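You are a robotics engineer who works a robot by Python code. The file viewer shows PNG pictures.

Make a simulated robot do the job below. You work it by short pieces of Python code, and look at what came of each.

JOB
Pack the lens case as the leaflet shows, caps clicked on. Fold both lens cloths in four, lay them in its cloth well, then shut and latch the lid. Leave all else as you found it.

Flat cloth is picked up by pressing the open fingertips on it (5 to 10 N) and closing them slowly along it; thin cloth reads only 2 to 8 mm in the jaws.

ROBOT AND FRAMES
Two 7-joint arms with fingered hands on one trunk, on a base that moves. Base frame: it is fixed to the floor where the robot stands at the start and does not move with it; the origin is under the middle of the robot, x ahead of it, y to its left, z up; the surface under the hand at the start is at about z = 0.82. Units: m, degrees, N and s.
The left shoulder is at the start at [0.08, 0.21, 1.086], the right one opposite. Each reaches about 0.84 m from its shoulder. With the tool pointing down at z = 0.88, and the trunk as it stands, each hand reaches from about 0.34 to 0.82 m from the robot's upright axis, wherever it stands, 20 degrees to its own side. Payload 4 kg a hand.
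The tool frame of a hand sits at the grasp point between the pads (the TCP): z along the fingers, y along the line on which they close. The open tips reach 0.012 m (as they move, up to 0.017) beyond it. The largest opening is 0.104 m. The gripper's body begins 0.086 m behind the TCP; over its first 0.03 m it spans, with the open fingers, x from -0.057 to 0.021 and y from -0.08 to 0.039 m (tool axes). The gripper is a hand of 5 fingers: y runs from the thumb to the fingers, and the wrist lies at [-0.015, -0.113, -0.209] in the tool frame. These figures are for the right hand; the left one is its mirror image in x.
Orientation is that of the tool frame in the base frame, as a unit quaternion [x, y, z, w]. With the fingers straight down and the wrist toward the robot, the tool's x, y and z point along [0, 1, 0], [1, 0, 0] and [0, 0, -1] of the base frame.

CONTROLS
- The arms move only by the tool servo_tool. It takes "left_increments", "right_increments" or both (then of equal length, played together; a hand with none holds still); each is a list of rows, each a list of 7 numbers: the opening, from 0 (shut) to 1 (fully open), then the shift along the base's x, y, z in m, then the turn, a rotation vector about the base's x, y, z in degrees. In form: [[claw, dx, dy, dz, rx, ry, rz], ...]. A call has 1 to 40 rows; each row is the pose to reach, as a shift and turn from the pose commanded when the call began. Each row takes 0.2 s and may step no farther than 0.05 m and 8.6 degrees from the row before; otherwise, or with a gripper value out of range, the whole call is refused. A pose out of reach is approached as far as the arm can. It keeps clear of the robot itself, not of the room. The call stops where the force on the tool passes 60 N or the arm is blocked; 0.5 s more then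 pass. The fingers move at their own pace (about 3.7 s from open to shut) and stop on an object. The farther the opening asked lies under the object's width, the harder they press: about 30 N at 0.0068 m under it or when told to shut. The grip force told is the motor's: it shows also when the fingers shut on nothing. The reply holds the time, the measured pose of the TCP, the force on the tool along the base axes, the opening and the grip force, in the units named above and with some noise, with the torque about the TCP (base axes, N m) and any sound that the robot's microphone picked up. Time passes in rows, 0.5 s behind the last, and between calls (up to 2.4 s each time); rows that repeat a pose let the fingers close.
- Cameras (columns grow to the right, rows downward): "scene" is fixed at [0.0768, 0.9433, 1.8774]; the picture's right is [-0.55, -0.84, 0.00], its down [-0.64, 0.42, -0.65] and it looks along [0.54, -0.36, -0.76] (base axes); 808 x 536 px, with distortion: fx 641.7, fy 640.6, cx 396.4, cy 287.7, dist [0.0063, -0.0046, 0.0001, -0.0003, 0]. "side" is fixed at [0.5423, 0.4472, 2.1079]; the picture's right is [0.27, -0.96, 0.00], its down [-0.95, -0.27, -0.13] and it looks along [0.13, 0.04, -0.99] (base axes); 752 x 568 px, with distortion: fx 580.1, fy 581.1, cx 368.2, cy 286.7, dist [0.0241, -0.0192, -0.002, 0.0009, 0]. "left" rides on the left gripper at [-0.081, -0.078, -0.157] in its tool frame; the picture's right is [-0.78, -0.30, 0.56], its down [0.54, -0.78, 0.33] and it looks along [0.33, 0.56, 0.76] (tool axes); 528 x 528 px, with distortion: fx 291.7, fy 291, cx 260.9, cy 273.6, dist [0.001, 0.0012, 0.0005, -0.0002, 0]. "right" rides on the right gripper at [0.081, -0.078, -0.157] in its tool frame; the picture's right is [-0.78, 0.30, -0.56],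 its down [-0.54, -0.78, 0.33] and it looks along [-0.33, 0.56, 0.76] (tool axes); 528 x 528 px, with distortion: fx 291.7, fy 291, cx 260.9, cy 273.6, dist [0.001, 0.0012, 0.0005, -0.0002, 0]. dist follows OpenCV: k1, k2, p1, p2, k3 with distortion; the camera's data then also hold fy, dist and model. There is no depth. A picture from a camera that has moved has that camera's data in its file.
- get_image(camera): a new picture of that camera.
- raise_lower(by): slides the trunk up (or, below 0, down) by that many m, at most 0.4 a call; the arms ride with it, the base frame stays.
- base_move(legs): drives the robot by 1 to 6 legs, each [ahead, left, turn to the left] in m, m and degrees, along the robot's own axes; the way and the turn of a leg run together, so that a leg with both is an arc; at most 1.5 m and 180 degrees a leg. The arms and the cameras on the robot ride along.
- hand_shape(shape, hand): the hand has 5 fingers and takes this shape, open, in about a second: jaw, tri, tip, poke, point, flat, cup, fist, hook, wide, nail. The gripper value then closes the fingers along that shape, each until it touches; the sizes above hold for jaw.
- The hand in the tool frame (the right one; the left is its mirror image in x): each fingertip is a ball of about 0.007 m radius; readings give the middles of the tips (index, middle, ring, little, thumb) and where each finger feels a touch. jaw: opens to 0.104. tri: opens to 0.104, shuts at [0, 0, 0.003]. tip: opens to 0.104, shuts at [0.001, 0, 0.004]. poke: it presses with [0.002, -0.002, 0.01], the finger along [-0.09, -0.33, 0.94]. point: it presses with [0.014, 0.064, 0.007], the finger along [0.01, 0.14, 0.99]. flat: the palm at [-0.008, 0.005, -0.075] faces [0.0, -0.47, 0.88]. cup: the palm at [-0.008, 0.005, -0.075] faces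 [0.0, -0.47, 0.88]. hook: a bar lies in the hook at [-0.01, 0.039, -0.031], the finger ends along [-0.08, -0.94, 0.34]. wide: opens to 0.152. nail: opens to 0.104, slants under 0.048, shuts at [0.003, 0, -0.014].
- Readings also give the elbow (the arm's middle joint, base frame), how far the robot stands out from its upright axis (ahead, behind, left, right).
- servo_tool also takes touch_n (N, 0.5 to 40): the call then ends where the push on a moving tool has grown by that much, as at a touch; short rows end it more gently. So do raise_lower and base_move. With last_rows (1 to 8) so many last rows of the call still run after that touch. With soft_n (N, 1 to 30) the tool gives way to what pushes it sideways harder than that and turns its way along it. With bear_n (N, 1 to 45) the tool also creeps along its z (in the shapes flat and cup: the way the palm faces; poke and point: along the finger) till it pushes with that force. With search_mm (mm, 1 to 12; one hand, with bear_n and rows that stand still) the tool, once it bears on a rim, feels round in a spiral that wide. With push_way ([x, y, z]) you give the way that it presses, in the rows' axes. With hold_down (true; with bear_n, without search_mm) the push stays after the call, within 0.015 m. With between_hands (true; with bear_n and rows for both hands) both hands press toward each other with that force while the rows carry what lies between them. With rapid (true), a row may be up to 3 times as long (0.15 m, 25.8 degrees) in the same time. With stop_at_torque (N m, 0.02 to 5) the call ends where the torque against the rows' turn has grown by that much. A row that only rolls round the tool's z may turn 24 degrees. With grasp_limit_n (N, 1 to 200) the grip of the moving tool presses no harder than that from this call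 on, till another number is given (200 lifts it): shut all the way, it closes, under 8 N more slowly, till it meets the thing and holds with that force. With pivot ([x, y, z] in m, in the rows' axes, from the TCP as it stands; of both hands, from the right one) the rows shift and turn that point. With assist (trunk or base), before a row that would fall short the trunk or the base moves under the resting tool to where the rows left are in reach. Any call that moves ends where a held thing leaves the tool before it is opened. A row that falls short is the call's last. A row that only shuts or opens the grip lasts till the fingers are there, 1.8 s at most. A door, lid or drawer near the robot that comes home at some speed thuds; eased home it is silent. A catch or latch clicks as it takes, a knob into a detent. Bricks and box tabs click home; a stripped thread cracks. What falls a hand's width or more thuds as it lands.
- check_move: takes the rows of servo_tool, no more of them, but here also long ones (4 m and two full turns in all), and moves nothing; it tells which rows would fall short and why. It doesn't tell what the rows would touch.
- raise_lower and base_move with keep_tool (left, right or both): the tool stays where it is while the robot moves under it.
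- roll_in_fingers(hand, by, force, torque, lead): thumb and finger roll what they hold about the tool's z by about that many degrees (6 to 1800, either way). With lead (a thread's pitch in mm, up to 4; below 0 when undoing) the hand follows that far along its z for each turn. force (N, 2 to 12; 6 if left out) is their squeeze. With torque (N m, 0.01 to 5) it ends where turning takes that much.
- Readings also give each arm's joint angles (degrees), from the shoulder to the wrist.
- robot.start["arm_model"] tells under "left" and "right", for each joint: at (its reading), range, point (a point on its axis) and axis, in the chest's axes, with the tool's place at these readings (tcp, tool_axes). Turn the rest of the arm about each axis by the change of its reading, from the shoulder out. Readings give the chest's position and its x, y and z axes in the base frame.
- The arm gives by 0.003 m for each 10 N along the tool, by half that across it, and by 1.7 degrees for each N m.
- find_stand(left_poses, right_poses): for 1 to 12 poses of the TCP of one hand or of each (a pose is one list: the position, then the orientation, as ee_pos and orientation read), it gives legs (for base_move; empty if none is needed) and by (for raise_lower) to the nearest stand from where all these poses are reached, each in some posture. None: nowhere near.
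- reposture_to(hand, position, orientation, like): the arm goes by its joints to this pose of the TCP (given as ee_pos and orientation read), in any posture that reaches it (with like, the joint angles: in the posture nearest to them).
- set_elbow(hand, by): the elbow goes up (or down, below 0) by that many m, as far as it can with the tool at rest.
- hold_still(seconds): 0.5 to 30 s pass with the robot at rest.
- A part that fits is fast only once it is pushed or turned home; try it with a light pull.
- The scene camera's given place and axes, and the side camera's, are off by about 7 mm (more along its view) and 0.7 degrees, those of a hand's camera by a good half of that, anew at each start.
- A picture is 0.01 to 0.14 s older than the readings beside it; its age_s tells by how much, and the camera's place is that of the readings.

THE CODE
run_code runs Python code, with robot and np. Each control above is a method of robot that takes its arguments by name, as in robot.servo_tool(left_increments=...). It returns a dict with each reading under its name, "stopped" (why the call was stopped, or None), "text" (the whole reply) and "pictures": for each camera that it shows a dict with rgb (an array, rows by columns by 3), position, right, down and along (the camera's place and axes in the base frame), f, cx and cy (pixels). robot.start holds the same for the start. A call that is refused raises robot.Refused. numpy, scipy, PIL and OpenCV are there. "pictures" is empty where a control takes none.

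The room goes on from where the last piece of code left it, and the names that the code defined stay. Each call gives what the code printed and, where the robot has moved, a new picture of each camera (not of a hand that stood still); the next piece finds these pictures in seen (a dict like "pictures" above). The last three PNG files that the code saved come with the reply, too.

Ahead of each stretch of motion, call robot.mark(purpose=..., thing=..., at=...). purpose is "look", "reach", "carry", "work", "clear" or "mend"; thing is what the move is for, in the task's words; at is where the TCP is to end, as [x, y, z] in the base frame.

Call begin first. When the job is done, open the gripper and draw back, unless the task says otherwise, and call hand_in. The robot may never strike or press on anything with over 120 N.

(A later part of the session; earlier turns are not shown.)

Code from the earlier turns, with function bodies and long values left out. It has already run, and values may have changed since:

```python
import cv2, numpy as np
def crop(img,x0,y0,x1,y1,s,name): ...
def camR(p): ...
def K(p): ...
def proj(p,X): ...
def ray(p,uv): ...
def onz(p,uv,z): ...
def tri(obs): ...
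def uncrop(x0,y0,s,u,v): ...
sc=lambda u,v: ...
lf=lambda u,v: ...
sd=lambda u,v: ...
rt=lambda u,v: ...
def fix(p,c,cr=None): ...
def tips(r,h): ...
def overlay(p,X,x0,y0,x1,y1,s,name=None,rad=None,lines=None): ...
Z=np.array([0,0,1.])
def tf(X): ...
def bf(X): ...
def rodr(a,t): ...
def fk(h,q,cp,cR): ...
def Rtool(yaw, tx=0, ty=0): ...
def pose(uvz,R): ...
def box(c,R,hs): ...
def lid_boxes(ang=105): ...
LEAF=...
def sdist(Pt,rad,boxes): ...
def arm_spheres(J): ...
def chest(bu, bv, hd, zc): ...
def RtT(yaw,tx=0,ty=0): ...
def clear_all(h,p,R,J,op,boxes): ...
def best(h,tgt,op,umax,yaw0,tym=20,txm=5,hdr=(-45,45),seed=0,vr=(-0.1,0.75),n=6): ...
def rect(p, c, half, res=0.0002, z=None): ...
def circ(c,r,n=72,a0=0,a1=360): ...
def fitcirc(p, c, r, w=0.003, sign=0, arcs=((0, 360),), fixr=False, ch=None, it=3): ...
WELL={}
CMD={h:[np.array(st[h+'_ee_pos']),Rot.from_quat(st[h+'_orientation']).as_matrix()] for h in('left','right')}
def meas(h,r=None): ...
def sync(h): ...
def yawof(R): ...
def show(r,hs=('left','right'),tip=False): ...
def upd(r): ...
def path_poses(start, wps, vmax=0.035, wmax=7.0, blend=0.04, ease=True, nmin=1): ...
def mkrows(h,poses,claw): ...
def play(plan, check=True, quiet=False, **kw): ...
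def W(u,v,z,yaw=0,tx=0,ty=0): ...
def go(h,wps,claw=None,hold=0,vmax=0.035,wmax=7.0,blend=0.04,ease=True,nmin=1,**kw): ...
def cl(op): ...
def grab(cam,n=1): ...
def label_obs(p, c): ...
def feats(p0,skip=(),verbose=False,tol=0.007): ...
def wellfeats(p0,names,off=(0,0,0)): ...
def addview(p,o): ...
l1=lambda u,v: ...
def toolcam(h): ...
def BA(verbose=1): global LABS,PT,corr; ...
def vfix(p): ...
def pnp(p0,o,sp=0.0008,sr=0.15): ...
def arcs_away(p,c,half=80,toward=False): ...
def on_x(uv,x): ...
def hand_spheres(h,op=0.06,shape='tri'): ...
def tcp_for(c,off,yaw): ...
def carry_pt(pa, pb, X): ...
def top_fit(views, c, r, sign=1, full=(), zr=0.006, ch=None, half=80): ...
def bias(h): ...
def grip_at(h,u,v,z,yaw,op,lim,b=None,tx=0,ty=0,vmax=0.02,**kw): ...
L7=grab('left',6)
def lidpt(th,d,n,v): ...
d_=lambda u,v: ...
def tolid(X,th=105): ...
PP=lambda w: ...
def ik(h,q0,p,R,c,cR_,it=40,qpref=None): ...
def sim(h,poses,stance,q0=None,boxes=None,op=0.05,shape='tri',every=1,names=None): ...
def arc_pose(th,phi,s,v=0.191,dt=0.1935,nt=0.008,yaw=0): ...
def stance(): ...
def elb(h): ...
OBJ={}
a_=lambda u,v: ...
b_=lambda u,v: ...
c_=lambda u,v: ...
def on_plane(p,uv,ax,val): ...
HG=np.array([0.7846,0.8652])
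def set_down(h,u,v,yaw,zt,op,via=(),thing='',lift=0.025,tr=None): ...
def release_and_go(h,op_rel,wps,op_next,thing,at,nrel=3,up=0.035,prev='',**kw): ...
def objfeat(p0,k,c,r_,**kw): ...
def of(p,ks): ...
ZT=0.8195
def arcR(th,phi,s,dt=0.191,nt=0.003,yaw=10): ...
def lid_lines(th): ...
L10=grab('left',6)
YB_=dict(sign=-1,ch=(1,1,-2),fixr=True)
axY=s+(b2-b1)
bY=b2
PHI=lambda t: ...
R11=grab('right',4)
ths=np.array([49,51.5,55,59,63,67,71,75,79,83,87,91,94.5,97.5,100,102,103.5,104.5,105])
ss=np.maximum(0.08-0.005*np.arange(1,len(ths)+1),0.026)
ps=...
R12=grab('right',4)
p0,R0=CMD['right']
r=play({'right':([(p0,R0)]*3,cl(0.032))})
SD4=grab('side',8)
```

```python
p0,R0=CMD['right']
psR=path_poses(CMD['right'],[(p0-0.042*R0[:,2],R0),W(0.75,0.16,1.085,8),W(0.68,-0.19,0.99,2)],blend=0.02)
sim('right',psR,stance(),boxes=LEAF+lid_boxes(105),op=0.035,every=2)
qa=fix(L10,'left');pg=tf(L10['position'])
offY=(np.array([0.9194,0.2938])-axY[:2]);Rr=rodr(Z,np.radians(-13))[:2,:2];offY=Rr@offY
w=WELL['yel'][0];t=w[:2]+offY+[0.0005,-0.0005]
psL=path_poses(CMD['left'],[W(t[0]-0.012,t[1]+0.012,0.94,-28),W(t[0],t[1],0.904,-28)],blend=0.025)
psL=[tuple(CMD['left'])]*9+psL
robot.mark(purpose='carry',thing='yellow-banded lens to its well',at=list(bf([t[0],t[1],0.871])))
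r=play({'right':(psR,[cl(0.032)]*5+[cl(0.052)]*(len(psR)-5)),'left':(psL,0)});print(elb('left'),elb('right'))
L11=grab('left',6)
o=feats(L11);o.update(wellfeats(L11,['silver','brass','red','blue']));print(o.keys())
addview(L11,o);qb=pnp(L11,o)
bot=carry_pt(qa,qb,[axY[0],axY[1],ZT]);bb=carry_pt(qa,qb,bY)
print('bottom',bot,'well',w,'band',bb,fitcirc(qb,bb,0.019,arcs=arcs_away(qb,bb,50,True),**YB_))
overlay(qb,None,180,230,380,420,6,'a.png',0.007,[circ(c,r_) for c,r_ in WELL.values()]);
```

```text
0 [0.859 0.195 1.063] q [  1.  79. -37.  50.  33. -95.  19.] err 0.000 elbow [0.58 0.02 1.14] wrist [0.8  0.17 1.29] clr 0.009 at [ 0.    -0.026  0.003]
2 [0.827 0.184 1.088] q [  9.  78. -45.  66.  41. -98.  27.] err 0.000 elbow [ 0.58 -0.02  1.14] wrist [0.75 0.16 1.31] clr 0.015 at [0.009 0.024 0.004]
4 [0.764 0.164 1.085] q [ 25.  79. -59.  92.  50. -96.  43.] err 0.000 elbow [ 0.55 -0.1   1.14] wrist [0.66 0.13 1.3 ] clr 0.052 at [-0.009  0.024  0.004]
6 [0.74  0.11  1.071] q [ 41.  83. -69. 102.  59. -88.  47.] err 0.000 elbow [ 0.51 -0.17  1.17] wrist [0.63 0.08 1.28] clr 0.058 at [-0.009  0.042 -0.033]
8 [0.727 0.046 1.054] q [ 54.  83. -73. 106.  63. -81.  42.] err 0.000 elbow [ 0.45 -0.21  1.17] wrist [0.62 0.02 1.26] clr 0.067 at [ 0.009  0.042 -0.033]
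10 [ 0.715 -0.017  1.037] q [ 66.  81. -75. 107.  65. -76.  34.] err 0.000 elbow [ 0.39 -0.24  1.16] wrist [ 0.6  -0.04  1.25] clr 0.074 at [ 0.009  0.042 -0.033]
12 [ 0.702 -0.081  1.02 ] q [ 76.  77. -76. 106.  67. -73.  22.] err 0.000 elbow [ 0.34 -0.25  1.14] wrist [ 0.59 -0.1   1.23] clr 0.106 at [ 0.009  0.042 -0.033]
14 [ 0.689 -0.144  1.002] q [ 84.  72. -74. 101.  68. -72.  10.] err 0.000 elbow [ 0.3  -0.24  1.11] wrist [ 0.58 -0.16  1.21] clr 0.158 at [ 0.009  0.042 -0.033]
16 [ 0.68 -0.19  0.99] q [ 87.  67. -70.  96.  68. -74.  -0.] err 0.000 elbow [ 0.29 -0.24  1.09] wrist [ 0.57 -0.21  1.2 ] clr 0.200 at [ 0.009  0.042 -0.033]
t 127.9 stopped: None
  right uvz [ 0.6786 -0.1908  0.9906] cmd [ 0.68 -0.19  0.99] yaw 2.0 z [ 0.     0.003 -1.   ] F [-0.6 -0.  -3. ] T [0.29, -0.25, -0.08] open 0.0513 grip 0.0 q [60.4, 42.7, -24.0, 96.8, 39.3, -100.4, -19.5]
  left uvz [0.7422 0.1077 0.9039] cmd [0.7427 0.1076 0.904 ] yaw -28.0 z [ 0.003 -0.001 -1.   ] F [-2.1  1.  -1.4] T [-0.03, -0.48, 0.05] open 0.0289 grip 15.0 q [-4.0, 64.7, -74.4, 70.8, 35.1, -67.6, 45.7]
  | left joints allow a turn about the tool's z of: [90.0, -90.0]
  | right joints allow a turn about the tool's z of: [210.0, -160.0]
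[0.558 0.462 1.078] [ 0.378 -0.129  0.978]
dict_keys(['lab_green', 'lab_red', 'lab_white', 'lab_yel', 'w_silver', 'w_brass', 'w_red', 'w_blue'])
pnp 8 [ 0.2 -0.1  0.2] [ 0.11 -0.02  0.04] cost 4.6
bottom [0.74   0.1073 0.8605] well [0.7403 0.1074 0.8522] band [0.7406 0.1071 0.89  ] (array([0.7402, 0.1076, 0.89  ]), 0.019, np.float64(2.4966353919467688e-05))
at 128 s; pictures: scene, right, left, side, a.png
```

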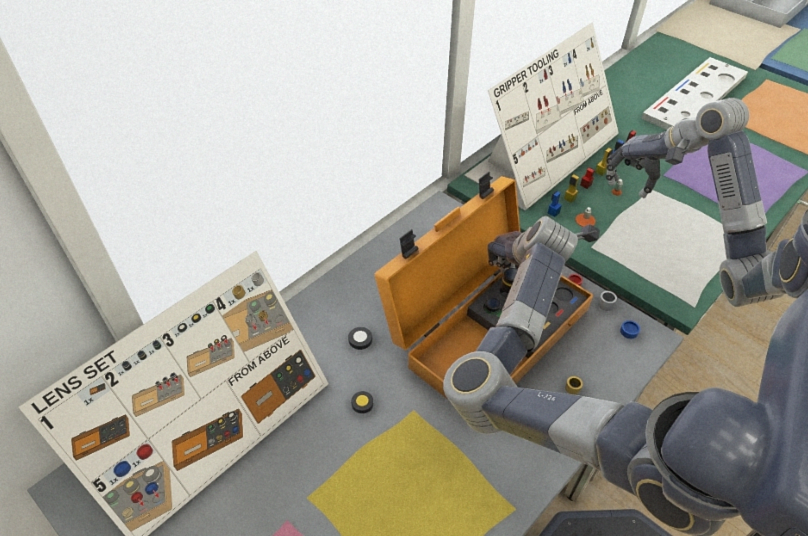

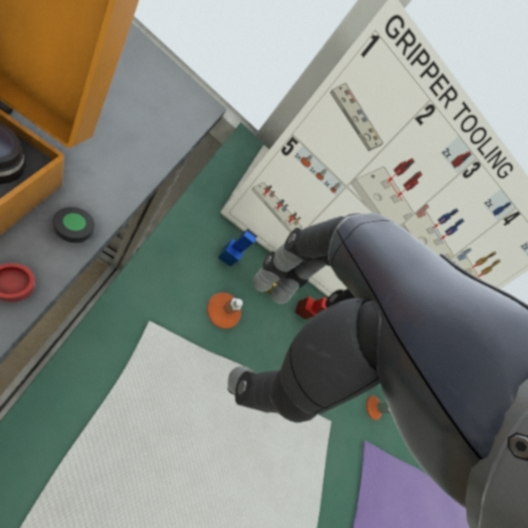

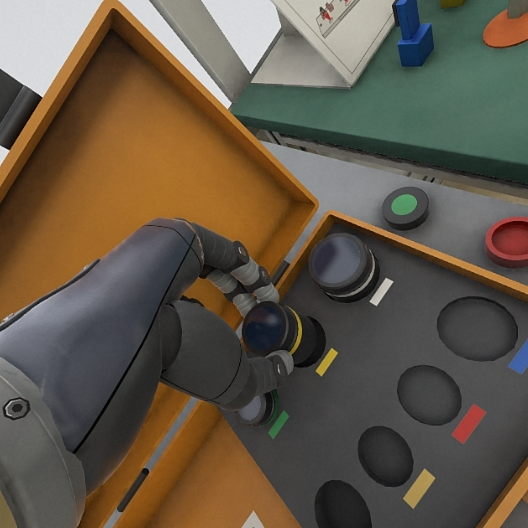

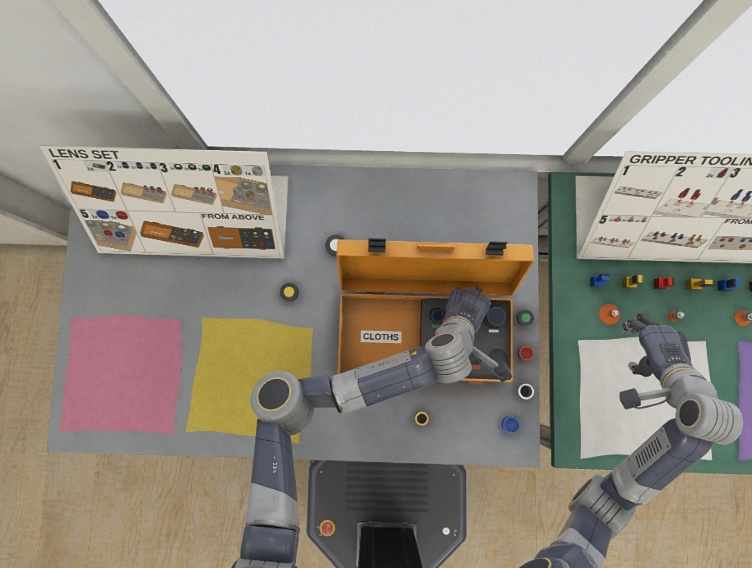

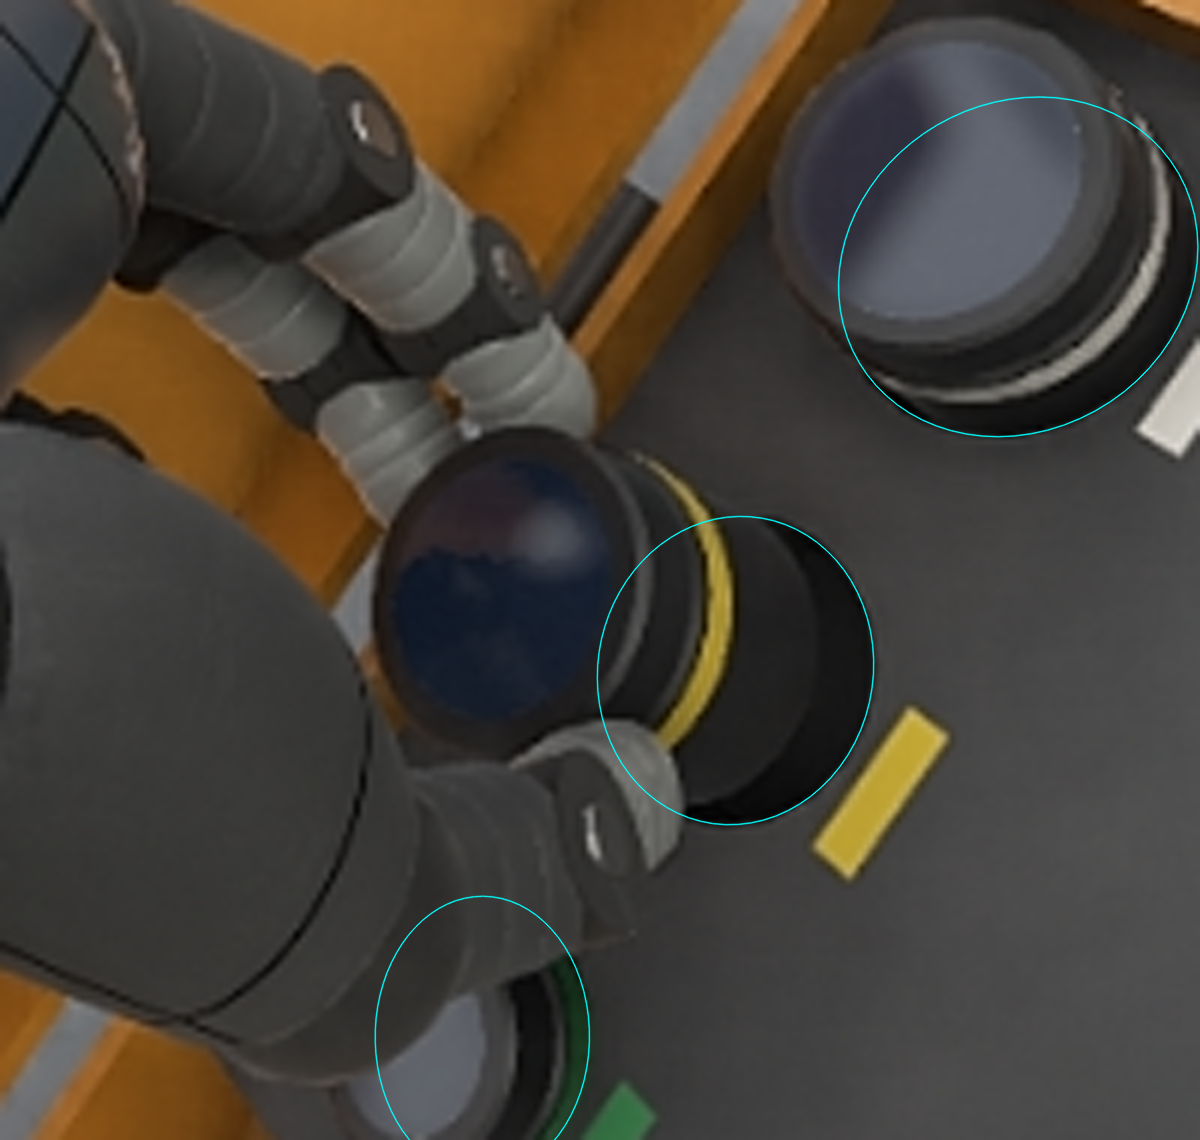

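```python
p=tf(CMD['left'][0])+[0.0003,-0.0002,0]
ps=[W(p[0],p[1],z,-28) for z in np.arange(0.901,0.8675,-0.003)]
r=play({'left':(ps,0)},touch_n=6)
L12=grab('left',6);q=pnp(L12,wellfeats(L12,['silver','brass','red','blue']))
print(carry_pt(qa,q,[axY[0],axY[1],ZT]))
overlay(q,None,180,230,380,420,6,'a.png',0.007,[circ(c,r_) for c,r_ in WELL.values()]);
```

```text
t 130.6 stopped: None
  left uvz [0.7429 0.1072 0.8704] cmd [0.743  0.1074 0.868 ] yaw -28.0 z [ 0.006 -0.004 -1.   ] F [1.2 0.1 3.1] T [-0.08, -0.11, -0.1] open 0.0289 grip 15.3 q [-4.5, 61.3, -75.4, 68.1, 32.1, -63.5, 45.9]
  | left joints allow a turn about the tool's z of: [90.0, -80.0]
pnp 4 [ 0.1 -0.1  0.1] [0.08 0.06 0.08] cost 1.7
[0.7409 0.1067 0.8274]
at 131 s; pictures: scene, left, side, a.png
```

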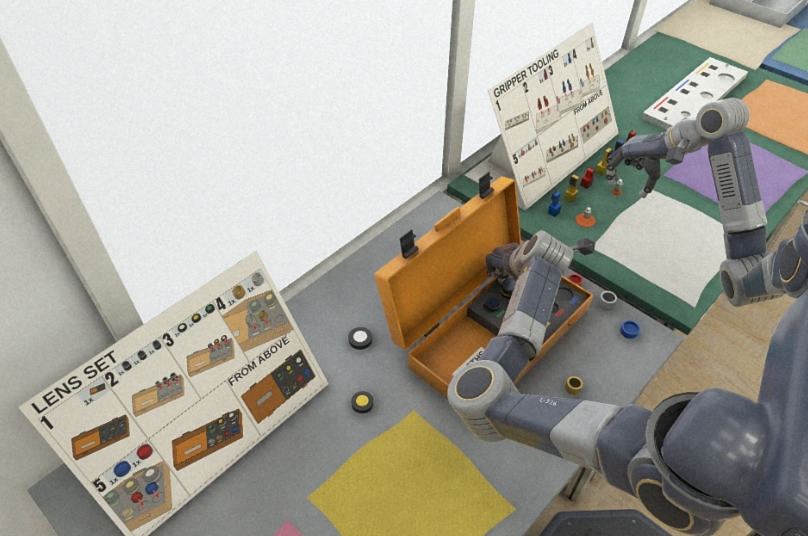

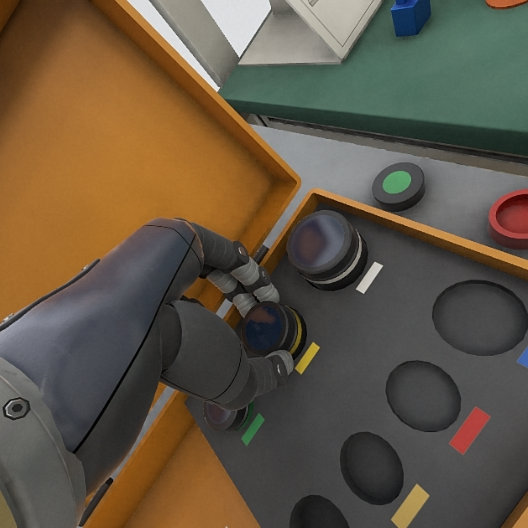

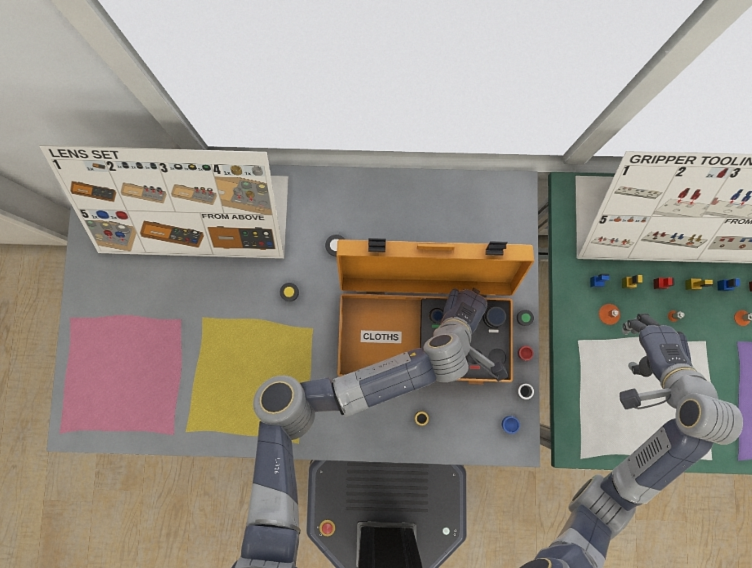

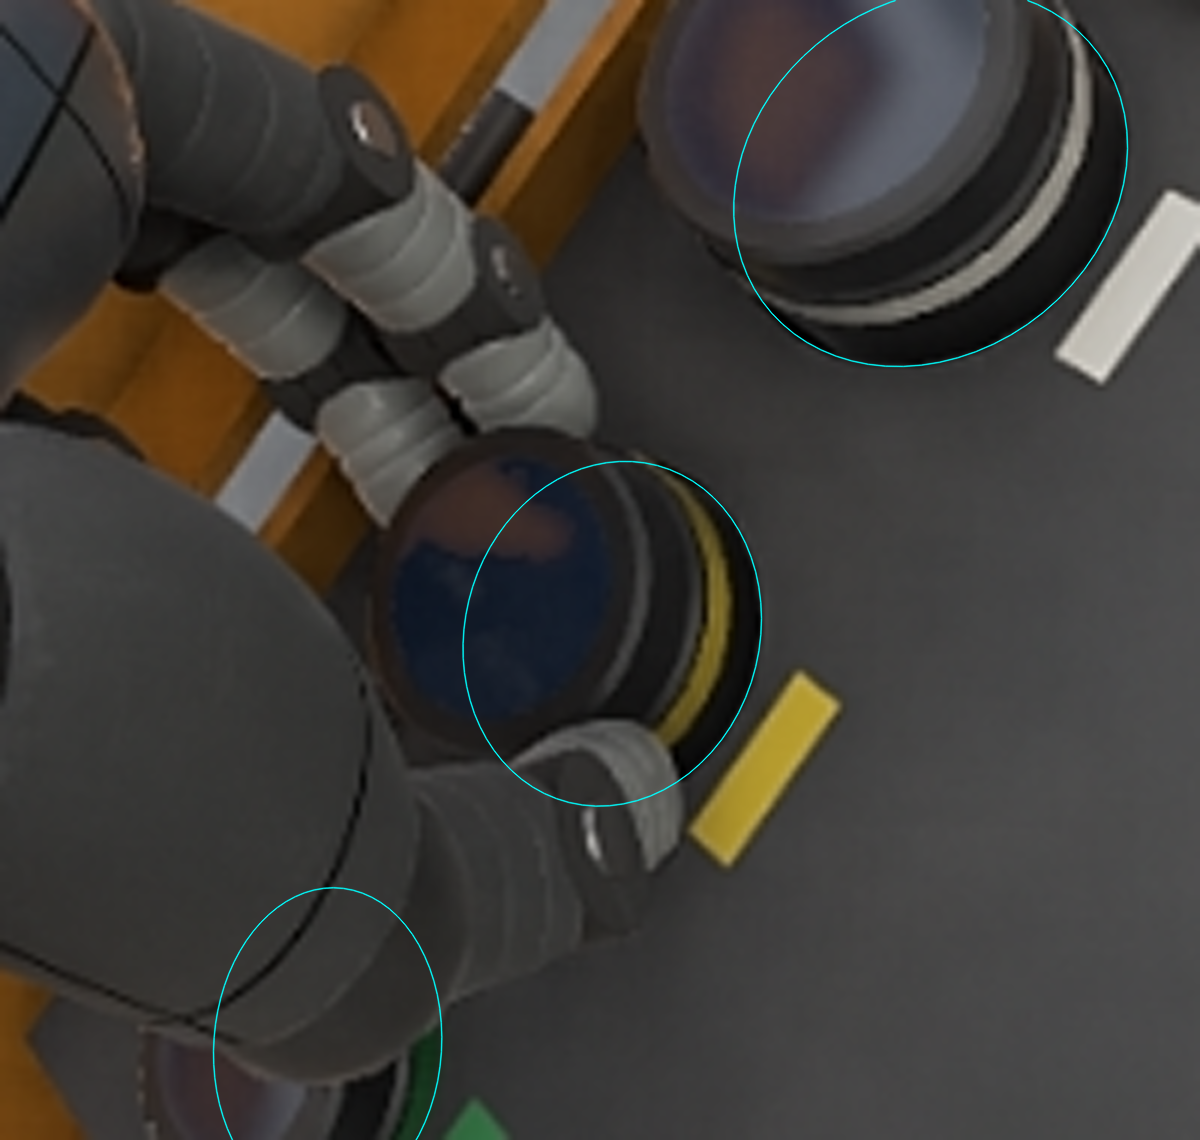

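```python
def lid_boxes(ang=105):
    a=np.radians(ang);d=np.array([-np.cos(a),0,np.sin(a)]);n=np.array([np.sin(a),0,np.cos(a)]);H=np.array([HG[0],0,HG[1]]);R=np.array([d,[0,1,0],n])
    return [box(H+d*0.093+n*0.0165+[0,0.191,0],R,[0.089,0.186,0.0165]),box(H+d*0.2045+n*0.0135+[0,0.3015,0],R,[0.0225,0.016,0.0055]),box(H+d*0.2045+n*0.0135+[0,0.081,0],R,[0.0225,0.016,0.0055]),box(H+d*0.19+n*0.0177+[0,0.191,0],R,[0.008,0.035,0.003])]
CASE=[box([0.692,0.191,0.8425],np.eye(3),[0.0895,0.186,0.0227])]
s=OBJ['wcap'];YW=-55
wps=[W(0.725,0.2,0.915,-30),W(0.72,0.44,0.91,-45),W(0.80,0.455,0.90,YW),W(0.893,0.445,0.885,YW),W(s[0],s[1],0.862,YW)]
sim('left',path_poses(W(0.743,0.107,0.88,-28),[W(0.743,0.107,0.91,-28)]+wps+[W(s[0],s[1],0.831,YW)],blend=0.02),stance(),boxes=LEAF+lid_boxes(105),op=0.066,every=1)
```

```text
0 [0.743 0.107 0.894] q [ -4.  63. -74.  69.  34. -67.  45.] err 0.000 elbow [0.55 0.46 1.07] wrist [0.65 0.17 1.1 ] clr 0.001 at [ 0.009  0.044 -0.012]
1 [0.74  0.125 0.911] q [ -1.  63. -73.  74.  35. -69.  43.] err 0.000 elbow [0.55 0.47 1.07] wrist [0.65 0.19 1.12] clr 0.009 at [ 0.009  0.044 -0.012]
2 [0.733 0.157 0.913] q [  6.  62. -74.  81.  36. -70.  41.] err 0.000 elbow [0.55 0.5  1.06] wrist [0.64 0.23 1.12] clr 0.015 at [ 0.009  0.044 -0.012]
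3 [0.727 0.19  0.914] q [ 13.  60. -76.  87.  36. -71.  38.] err 0.000 elbow [0.54 0.53 1.06] wrist [0.64 0.26 1.12] clr 0.022 at [ 0.009  0.044 -0.012]
4 [0.725 0.223 0.915] q [ 20.  59. -77.  91.  39. -70.  34.] err 0.000 elbow [0.52 0.56 1.05] wrist [0.64 0.3  1.12] clr 0.025 at [ 0.009  0.044 -0.012]
5 [0.724 0.256 0.914] q [ 27.  58. -78.  94.  42. -69.  27.] err 0.000 elbow [0.5  0.59 1.05] wrist [0.64 0.33 1.12] clr 0.026 at [ 0.009  0.044 -0.012]
6 [0.723 0.29  0.913] q [ 34.  57. -79.  96.  46. -67.  20.] err 0.000 elbow [0.48 0.61 1.05] wrist [0.64 0.37 1.12] clr 0.027 at [0.009 0.04  0.004]
7 [0.722 0.323 0.912] q [ 41.  57. -80.  97.  50. -66.  12.] err 0.000 elbow [0.46 0.64 1.05] wrist [0.64 0.4  1.12] clr 0.028 at [0.009 0.04  0.004]
8 [0.722 0.357 0.912] q [ 47.  57. -80.  97.  56. -65.   4.] err 0.000 elbow [0.44 0.65 1.05] wrist [0.64 0.44 1.12] clr 0.029 at [0.009 0.04  0.004]
9 [0.721 0.39  0.911] q [ 52.  57. -80.  97.  61. -65.  -5.] err 0.000 elbow [0.43 0.67 1.05] wrist [0.65 0.48 1.12] clr 0.030 at [0.009 0.04  0.004]
10 [0.721 0.423 0.91 ] q [ 57.  58. -79.  95.  66. -66. -14.] err 0.000 elbow [0.41 0.68 1.05] wrist [0.65 0.51 1.12] clr 0.038 at [ 0.009  0.047 -0.033]
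11 [0.736 0.443 0.908] q [ 56.  59. -77.  89.  72. -66. -23.] err 0.000 elbow [0.41 0.68 1.05] wrist [0.67 0.54 1.12] clr 0.037 at [ 0.009  0.047 -0.033]
12 [0.769 0.449 0.904] q [ 50.  61. -74.  78.  77. -66. -33.] err 0.000 elbow [0.44 0.67 1.06] wrist [0.71 0.55 1.11] clr 0.022 at [-0.009  0.047 -0.033]
13 [0.801 0.454 0.9  ] q [ 44.  63. -70.  66.  82. -67. -42.] err 0.000 elbow [0.47 0.65 1.07] wrist [0.75 0.55 1.11] clr 0.023 at [-0.009  0.047 -0.033]
14 [0.834 0.451 0.894] q [ 37.  65. -67.  55.  83. -66. -48.] err 0.000 elbow [0.49 0.63 1.08] wrist [0.78 0.55 1.1 ] clr 0.025 at [-0.009  0.047 -0.033]
15 [0.867 0.448 0.889] q [ 29.  67. -64.  42.  85. -66. -54.] err 0.000 elbow [0.52 0.61 1.09] wrist [0.81 0.55 1.1 ] clr 0.031 at [ 0.04   0.    -0.042]
16 [0.891 0.437 0.882] q [ 22.  70. -60.  30.  86. -65. -59.] err 0.000 elbow [0.54 0.58 1.1 ] wrist [0.84 0.54 1.09] clr 0.027 at [ 0.04  -0.025 -0.1  ]
17 [0.895 0.408 0.869] q [ 18.  68. -59.  29.  84. -62. -58.] err 0.000 elbow [0.55 0.56 1.09] wrist [0.84 0.51 1.08] clr 0.035 at [-0.004  0.    -0.09 ]
18 [0.895 0.393 0.845] q [ 15.  67. -57.  25.  83. -60. -60.] err 0.000 elbow [0.55 0.54 1.08] wrist [0.84 0.49 1.05] clr 0.031 at [-0.004 -0.025 -0.1  ]
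19 [0.895 0.393 0.831] q [ 13.  66. -55.  22.  82. -59. -62.] err 0.000 elbow [0.55 0.53 1.08] wrist [0.84 0.49 1.04] clr 0.030 at [-0.086 -0.086 -0.168]
at 131 s; pictures: none, as the robot has not moved
```

```python
YW=-50
wps=[W(0.725,0.2,0.915,-30),W(0.72,0.44,0.91,-43),W(0.80,0.455,0.90,YW),W(0.89,0.445,0.885,YW),W(s[0],s[1],0.858,YW)]
p=tf(CMD['left'][0]);R0=CMD['left'][1]
robot.mark(purpose='clear',thing='yellow-banded lens',at=list(bf(p+[0,0,0.04])))
r=play({'left':([(bf(p+[0,0,0.002]),R0)]*3+[(bf(p+[0,0,0.01]),R0)],cl(0.043))},quiet=True)
robot.mark(purpose='reach',thing='white cap',at=list(bf([s[0],s[1],0.831])))
ps=path_poses(CMD['left'],[(bf(p+[0,0,0.043]),R0)]+wps,blend=0.02)
r=play({'left':(ps,[cl(0.043)]*3+[cl(0.066)]*(len(ps)-3))});print(elb('left'))
L13=grab('left',6);q=fix(L13,'left')
print(fitcirc(q,s,0.0138,sign=-1),fitcirc(q,s,0.0248,sign=1,arcs=arcs_away(q,s)))
overlay(q,tips(r,'left'),180,230,380,420,6,'a.png',0.007,[circ(s,0.0248),circ([s[0],s[1],ZT],0.0248)]);
SD5=grab('side',16);SC5=grab('scene',16)
LT={}
for k,z,r_ in(('green',0.8675,0.0148),('yel',0.8735,0.0179),('white',0.8795,0.0215)):
    w=WELL[k][0];LT[k]=top_fit([fix(SD5,'side'),fix(SC5,'scene')]+([vfix(L11)] if k=='white' else []),[w[0],w[1],z],r_,sign=0)[0]
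overlay(fix(SD5,'side'),None,415,290,520,345,12,'b.png',None,[circ(LT[k],r_) for k,r_ in(('green',0.0148),('yel',0.0179),('white',0.0215))]);
```

```text
t 136.0 stopped: None
  left uvz [0.8956 0.393  0.8571] cmd [0.8954 0.3929 0.858 ] yaw -50.0 z [-0.002 -0.    -1.   ] F [-2.1  0.3  1.5] T [0.18, -0.39, 0.22] open 0.0642 grip 0.1 q [19.1, 68.0, -67.5, 33.8, 86.4, -55.9, -48.0]
  | left joints allow a turn about the tool's z of: [20.0, -120.0]
[0.542 0.569 1.092]
(array([0.8957, 0.3941, 0.8321]), np.float64(0.013550871333759346), np.float64(4.610149231384055e-05)) (array([0.8953, 0.3942, 0.8321]), np.float64(0.024046359230477227), np.float64(4.256432603357236e-05))
top [0.7387 0.1675 0.8698] r [14.4  10.75] [[0.0, 0.0], [-0.0, -0.0]]
top [0.739  0.111  0.8859] r [15.86 11.19] [[0.2, 0.5], [-0.5, -0.1]]
top [0.7404 0.0426 0.8799] r [20.1  20.93 20.51] [[-0.1, -0.0], [-0.1, -0.2], [0.6, 0.4]]
at 136 s; pictures: scene, left, side, a.png, b.png
```

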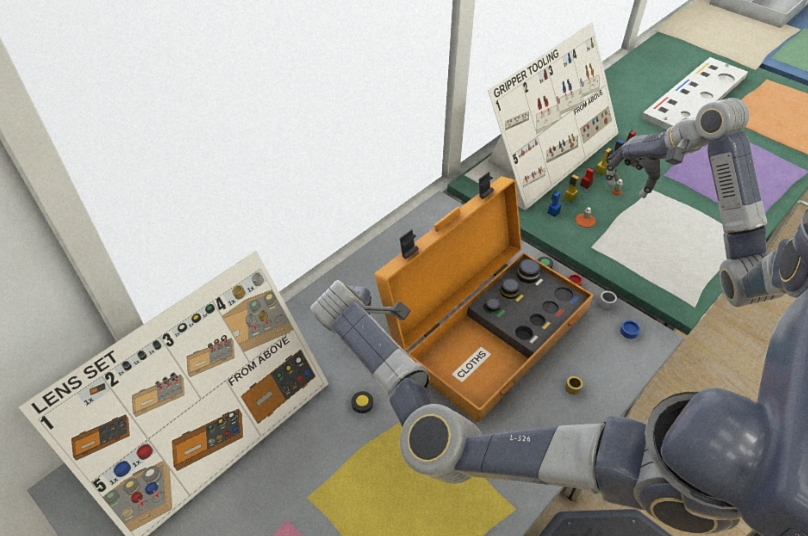

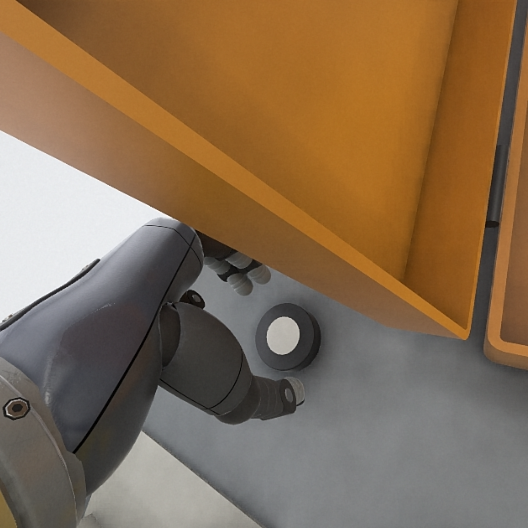

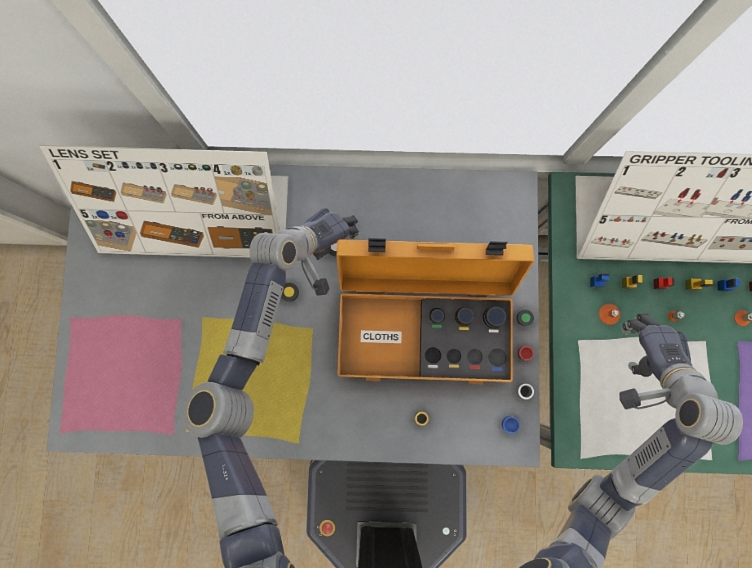

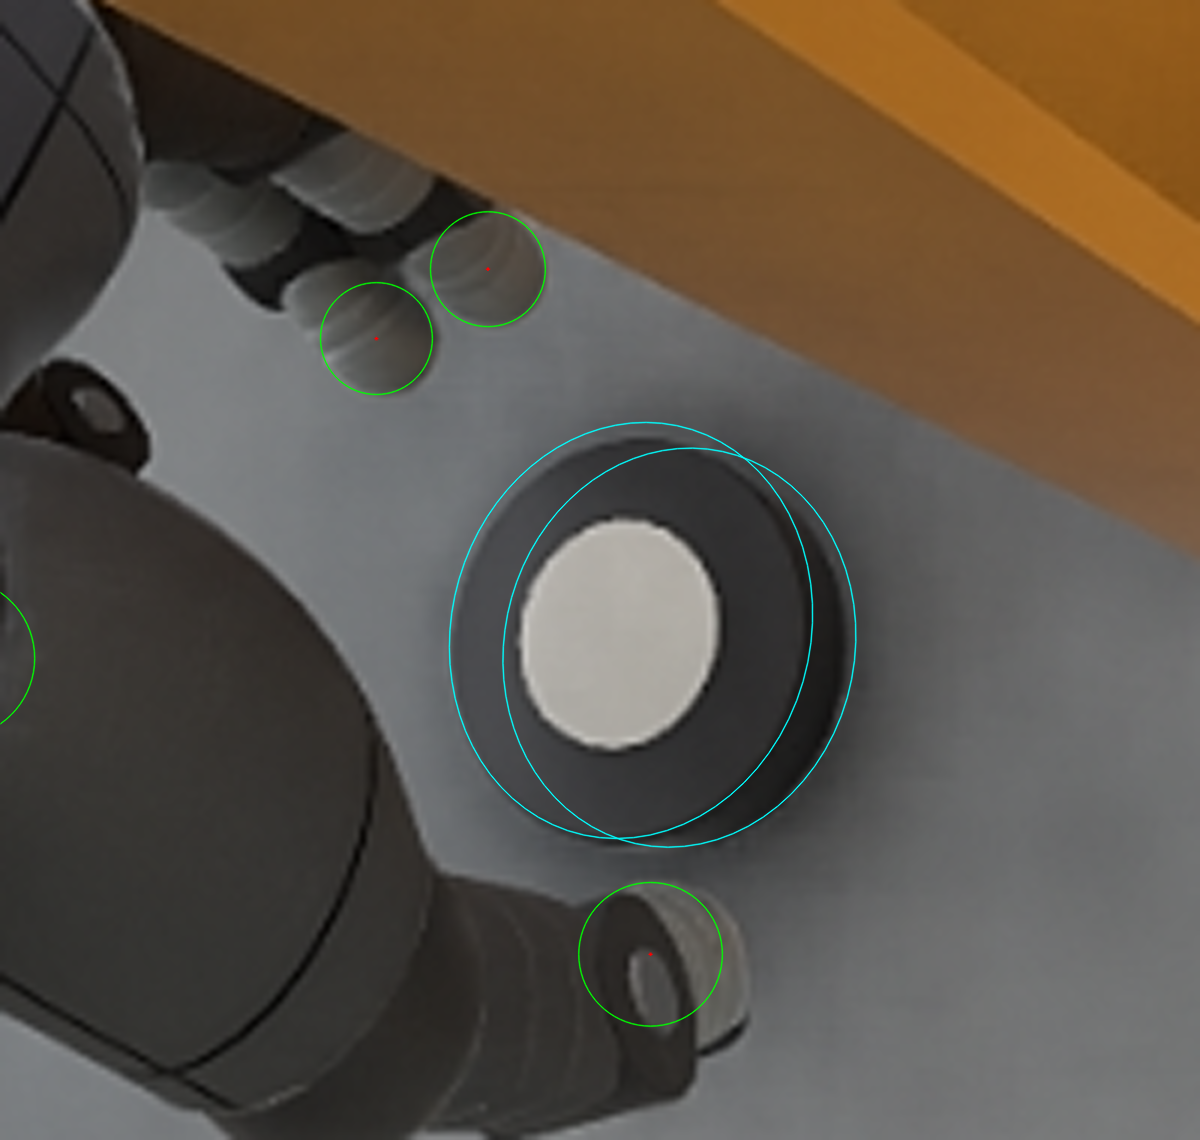

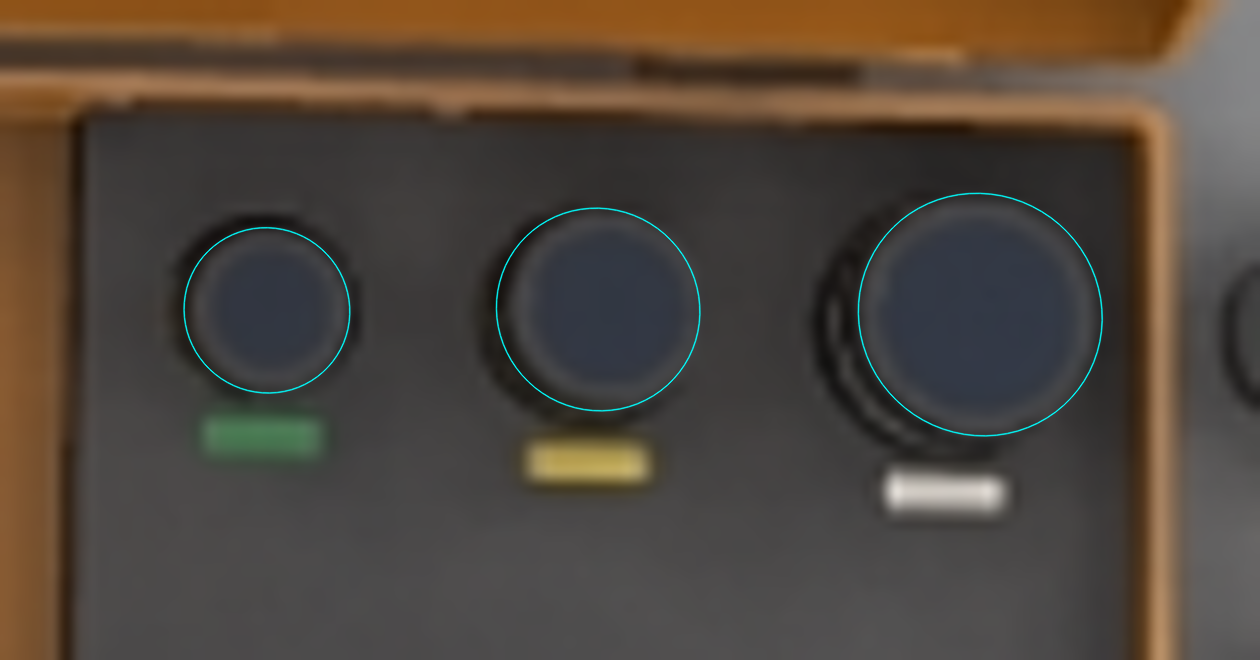

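```python
for k,z,r_ in(('green',0.8675,0.0108),('yel',0.8735,0.014),('white',0.8795,0.0175)):
    w=WELL[k][0];c=[w[0],w[1],z]
    a=fitcirc(fix(SD5,'side'),c,r_,sign=-1,ch=(-1,0,1));b=fitcirc(fix(SC5,'scene'),c,r_,sign=-1,ch=(-1,0,1))
    LT[k]=a[0];print(k,w,a,b)
print(fitcirc(vfix(L11),LT['white'],0.0175,sign=-1,ch=(-1,0,1)),fitcirc(vfix(L7),LT['white'],0.0175,sign=-1,ch=(-1,0,1)))
r=grip_at('left',0.8957+0.0006,0.3941-0.0008,0.8315,YW,0.06,20,b=np.array([0.0002,0.0001,-0.0007]))
assert 0.033<r['left_opening']<0.05
L14=grab('left',6);qa=fix(L14,'left')
dW=fitcirc(qa,[0.8957,0.3941,0.832],0.0136,sign=-1);print(dW)
overlay(qa,tips(r,'left'),180,230,380,420,6,'a.png',0.007,[circ(dW[0],0.0242),circ([dW[0][0],dW[0][1],ZT],0.0242)]);
```

```text
green [0.7403 0.1664 0.8522] (array([0.7393, 0.1671, 0.8675]), np.float64(0.011024644084561146), np.float64(0.0001582178669019609)) (array([0.7397, 0.1663, 0.8675]), np.float64(0.01104023626214076), np.float64(0.0003178174101212577))
yel [0.7403 0.1074 0.8522] (array([0.7406, 0.1072, 0.8735]), np.float64(0.014084783578215477), np.float64(0.00011629586016095717)) (array([0.7407, 0.1065, 0.8735]), np.float64(0.014141767031576593), np.float64(0.00041484332431011904))
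white [0.7398 0.0434 0.8522] (array([0.7401, 0.043 , 0.8795]), np.float64(0.017241238209512982), np.float64(0.00015341483892739732)) (array([0.7423, 0.0414, 0.8795]), np.float64(0.01959758247564783), np.float64(0.0002469529657286668))
(array([0.741 , 0.0427, 0.8795]), np.float64(0.017680468777836175), np.float64(9.33198039788045e-05)) (array([0.7406, 0.0425, 0.8795]), np.float64(0.017613458933907075), np.float64(0.00010210410584783462))
t 138.7 stopped: None
  left uvz [0.8965 0.3939 0.8321] cmd [0.8961 0.3932 0.8322] yaw -50.0 z [-0.002 -0.    -1.   ] F [-2.6  0.   1.2] T [0.19, -0.27, 0.35] open 0.0388 grip 20.3 q [17.1, 66.2, -66.1, 29.4, 87.0, -53.9, -52.1]
  | left_mean force: [-2.53, -0.58, 1.34]
  | right_mean force: [-1.36, -0.45, -3.03]
  | left joints allow a turn about the tool's z of: [10.0, -110.0]
[[-0.0083, 0.0266, 0.0039], [0.0092, 0.0267, 0.0041], [0.0251, -0.0067, -0.0623], [0.0359, -0.0084, -0.0672], [-0.0003, -0.0292, 0.0027]]
(array([0.8954, 0.3943, 0.832 ]), np.float64(0.013628073963854655), np.float64(4.9268512337545534e-05))
at 139 s; pictures: scene, left, side, a.png
```

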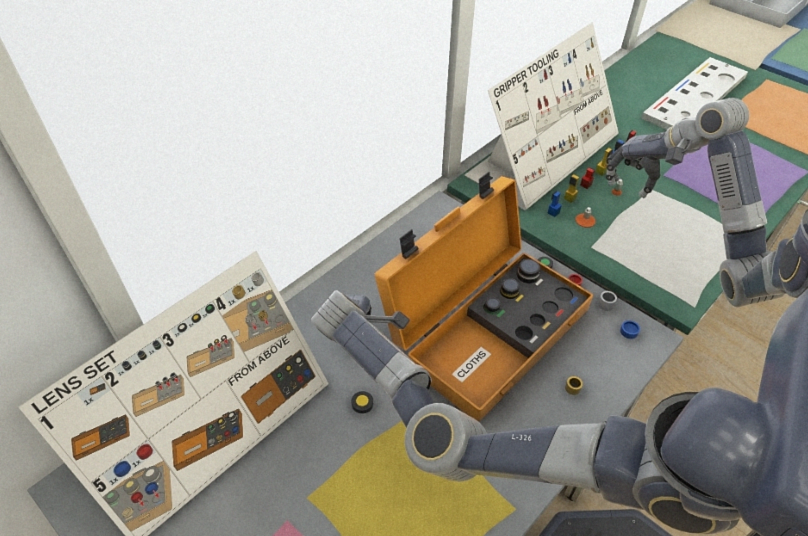

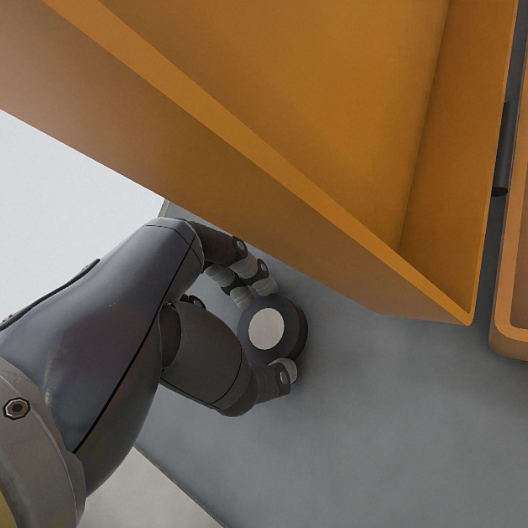

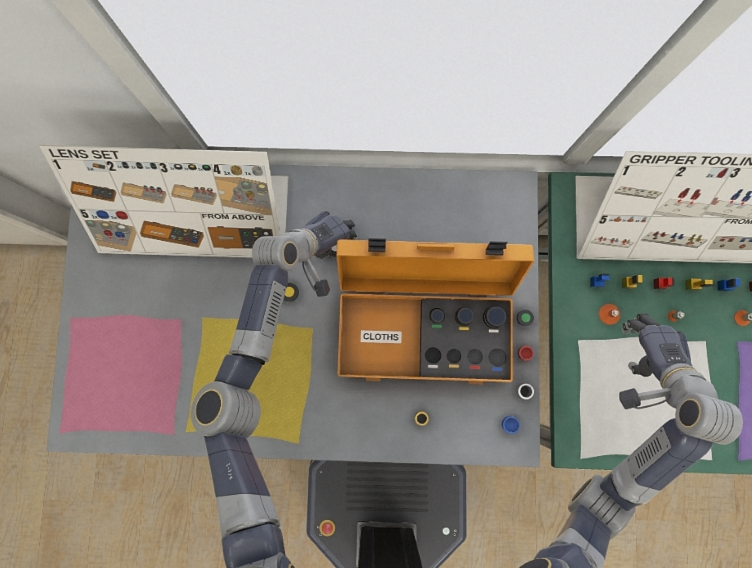

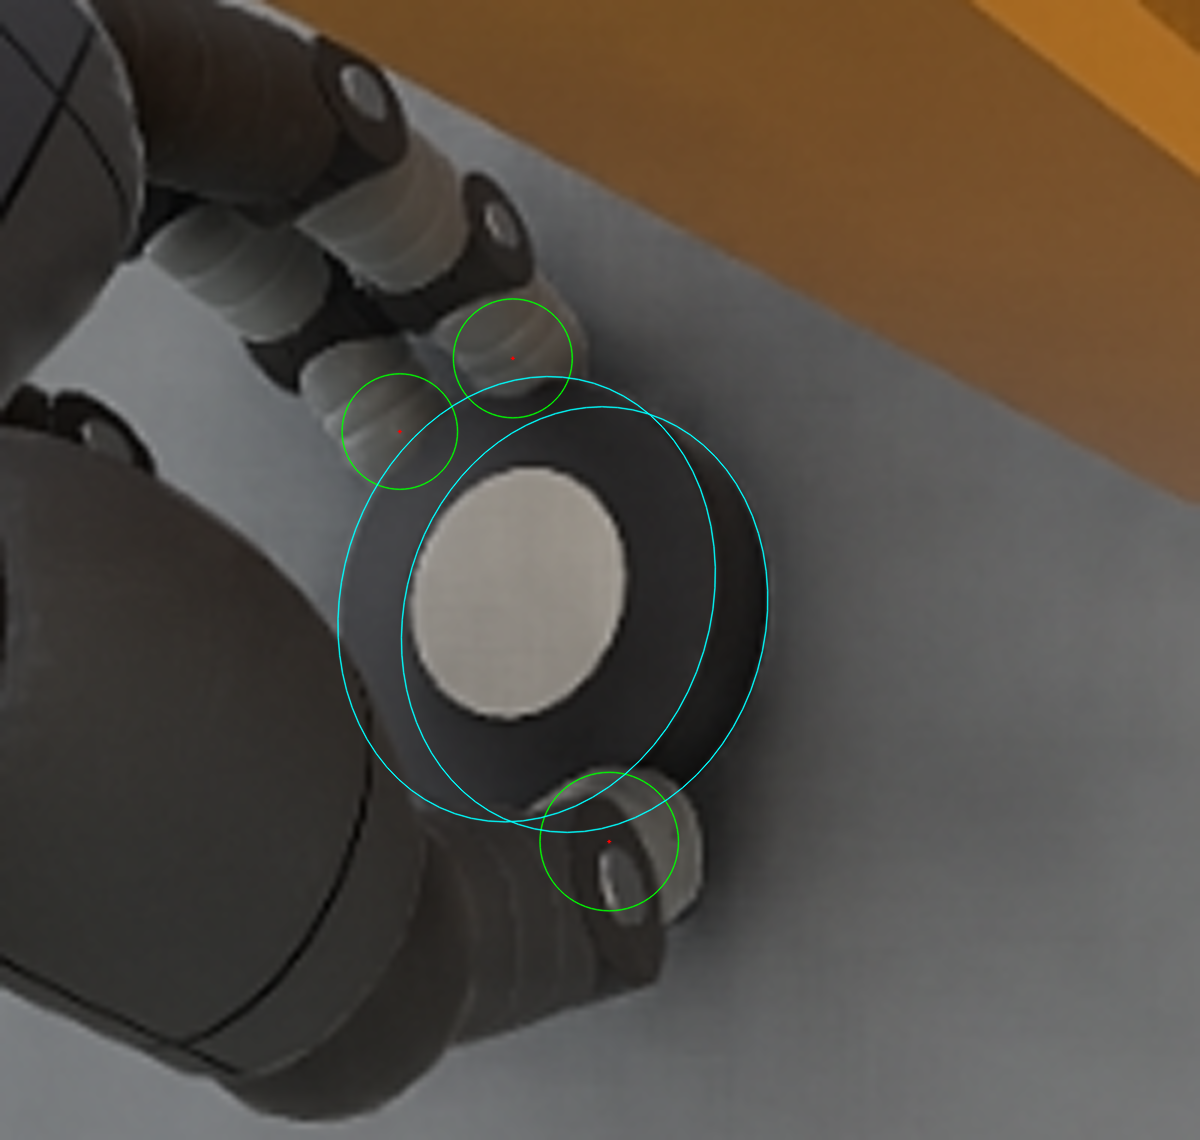

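```python
LT['white']=np.array([0.7404,0.0428,0.8795])
def rot2(v,deg): return rodr(Z,np.radians(deg))[:2,:2]@np.array(v)
off=rot2(tf(meas('left')[0])[:2]-dW[0][:2],20);t=LT['white'][:2]+off
p=tf(CMD['left'][0])
robot.mark(purpose='carry',thing='white cap onto the white-banded lens',at=list(bf([t[0],t[1],0.882])))
wps=[W(p[0],p[1],0.858,YW),W(0.89,0.447,0.885,YW),W(0.80,0.457,0.90,YW),W(0.718,0.44,0.912,-43),W(0.72,0.2,0.915,-32),W(t[0]-0.004,t[1]+0.004,0.915,-30),W(t[0],t[1],0.898,-30)]
r=go('left',wps,0,blend=0.02)
L15=grab('left',6)
o=wellfeats(L15,['brass','red','blue']);o.update(feats(L15));print(o.keys());qb=pnp(L15,o)
c=carry_pt(qa,qb,dW[0]);print('pred',c,'fit',fitcirc(qb,c,0.0136,sign=-1),'lens',LT['white'])
overlay(qb,None,180,230,380,420,6,'a.png',0.007,[circ(LT['white'],0.0215),circ(c,0.0242),circ(c-[0,0,0.0125],0.0242),circ(*WELL['white'])]);
```

```text
t 143.4 stopped: None
  left uvz [0.7413 0.0429 0.8977] cmd [0.7416 0.0428 0.898 ] yaw -30.1 z [-0.004  0.    -1.   ] F [-1.1  1.1  0.5] T [-0.01, -0.2, 0.23] open 0.0388 grip 20.4 q [-16.7, 67.7, -72.2, 56.6, 36.9, -63.5, 44.6]
  | left joints allow a turn about the tool's z of: [70.0, -60.0]
dict_keys(['w_brass', 'w_red', 'w_blue', 'lab_blue', 'lab_white', 'lab_yel'])
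pnp 6 [ 0.1 -0.1  0.2] [ 0.17 -0.02  0.07] cost 5.7
pred [0.7399 0.0432 0.8972] fit (array([0.7398, 0.0439, 0.8972]), np.float64(0.013568928169201364), np.float64(4.6394940035961686e-05)) lens [0.7404 0.0428 0.8795]
at 143 s; pictures: scene, left, side, a.png
```

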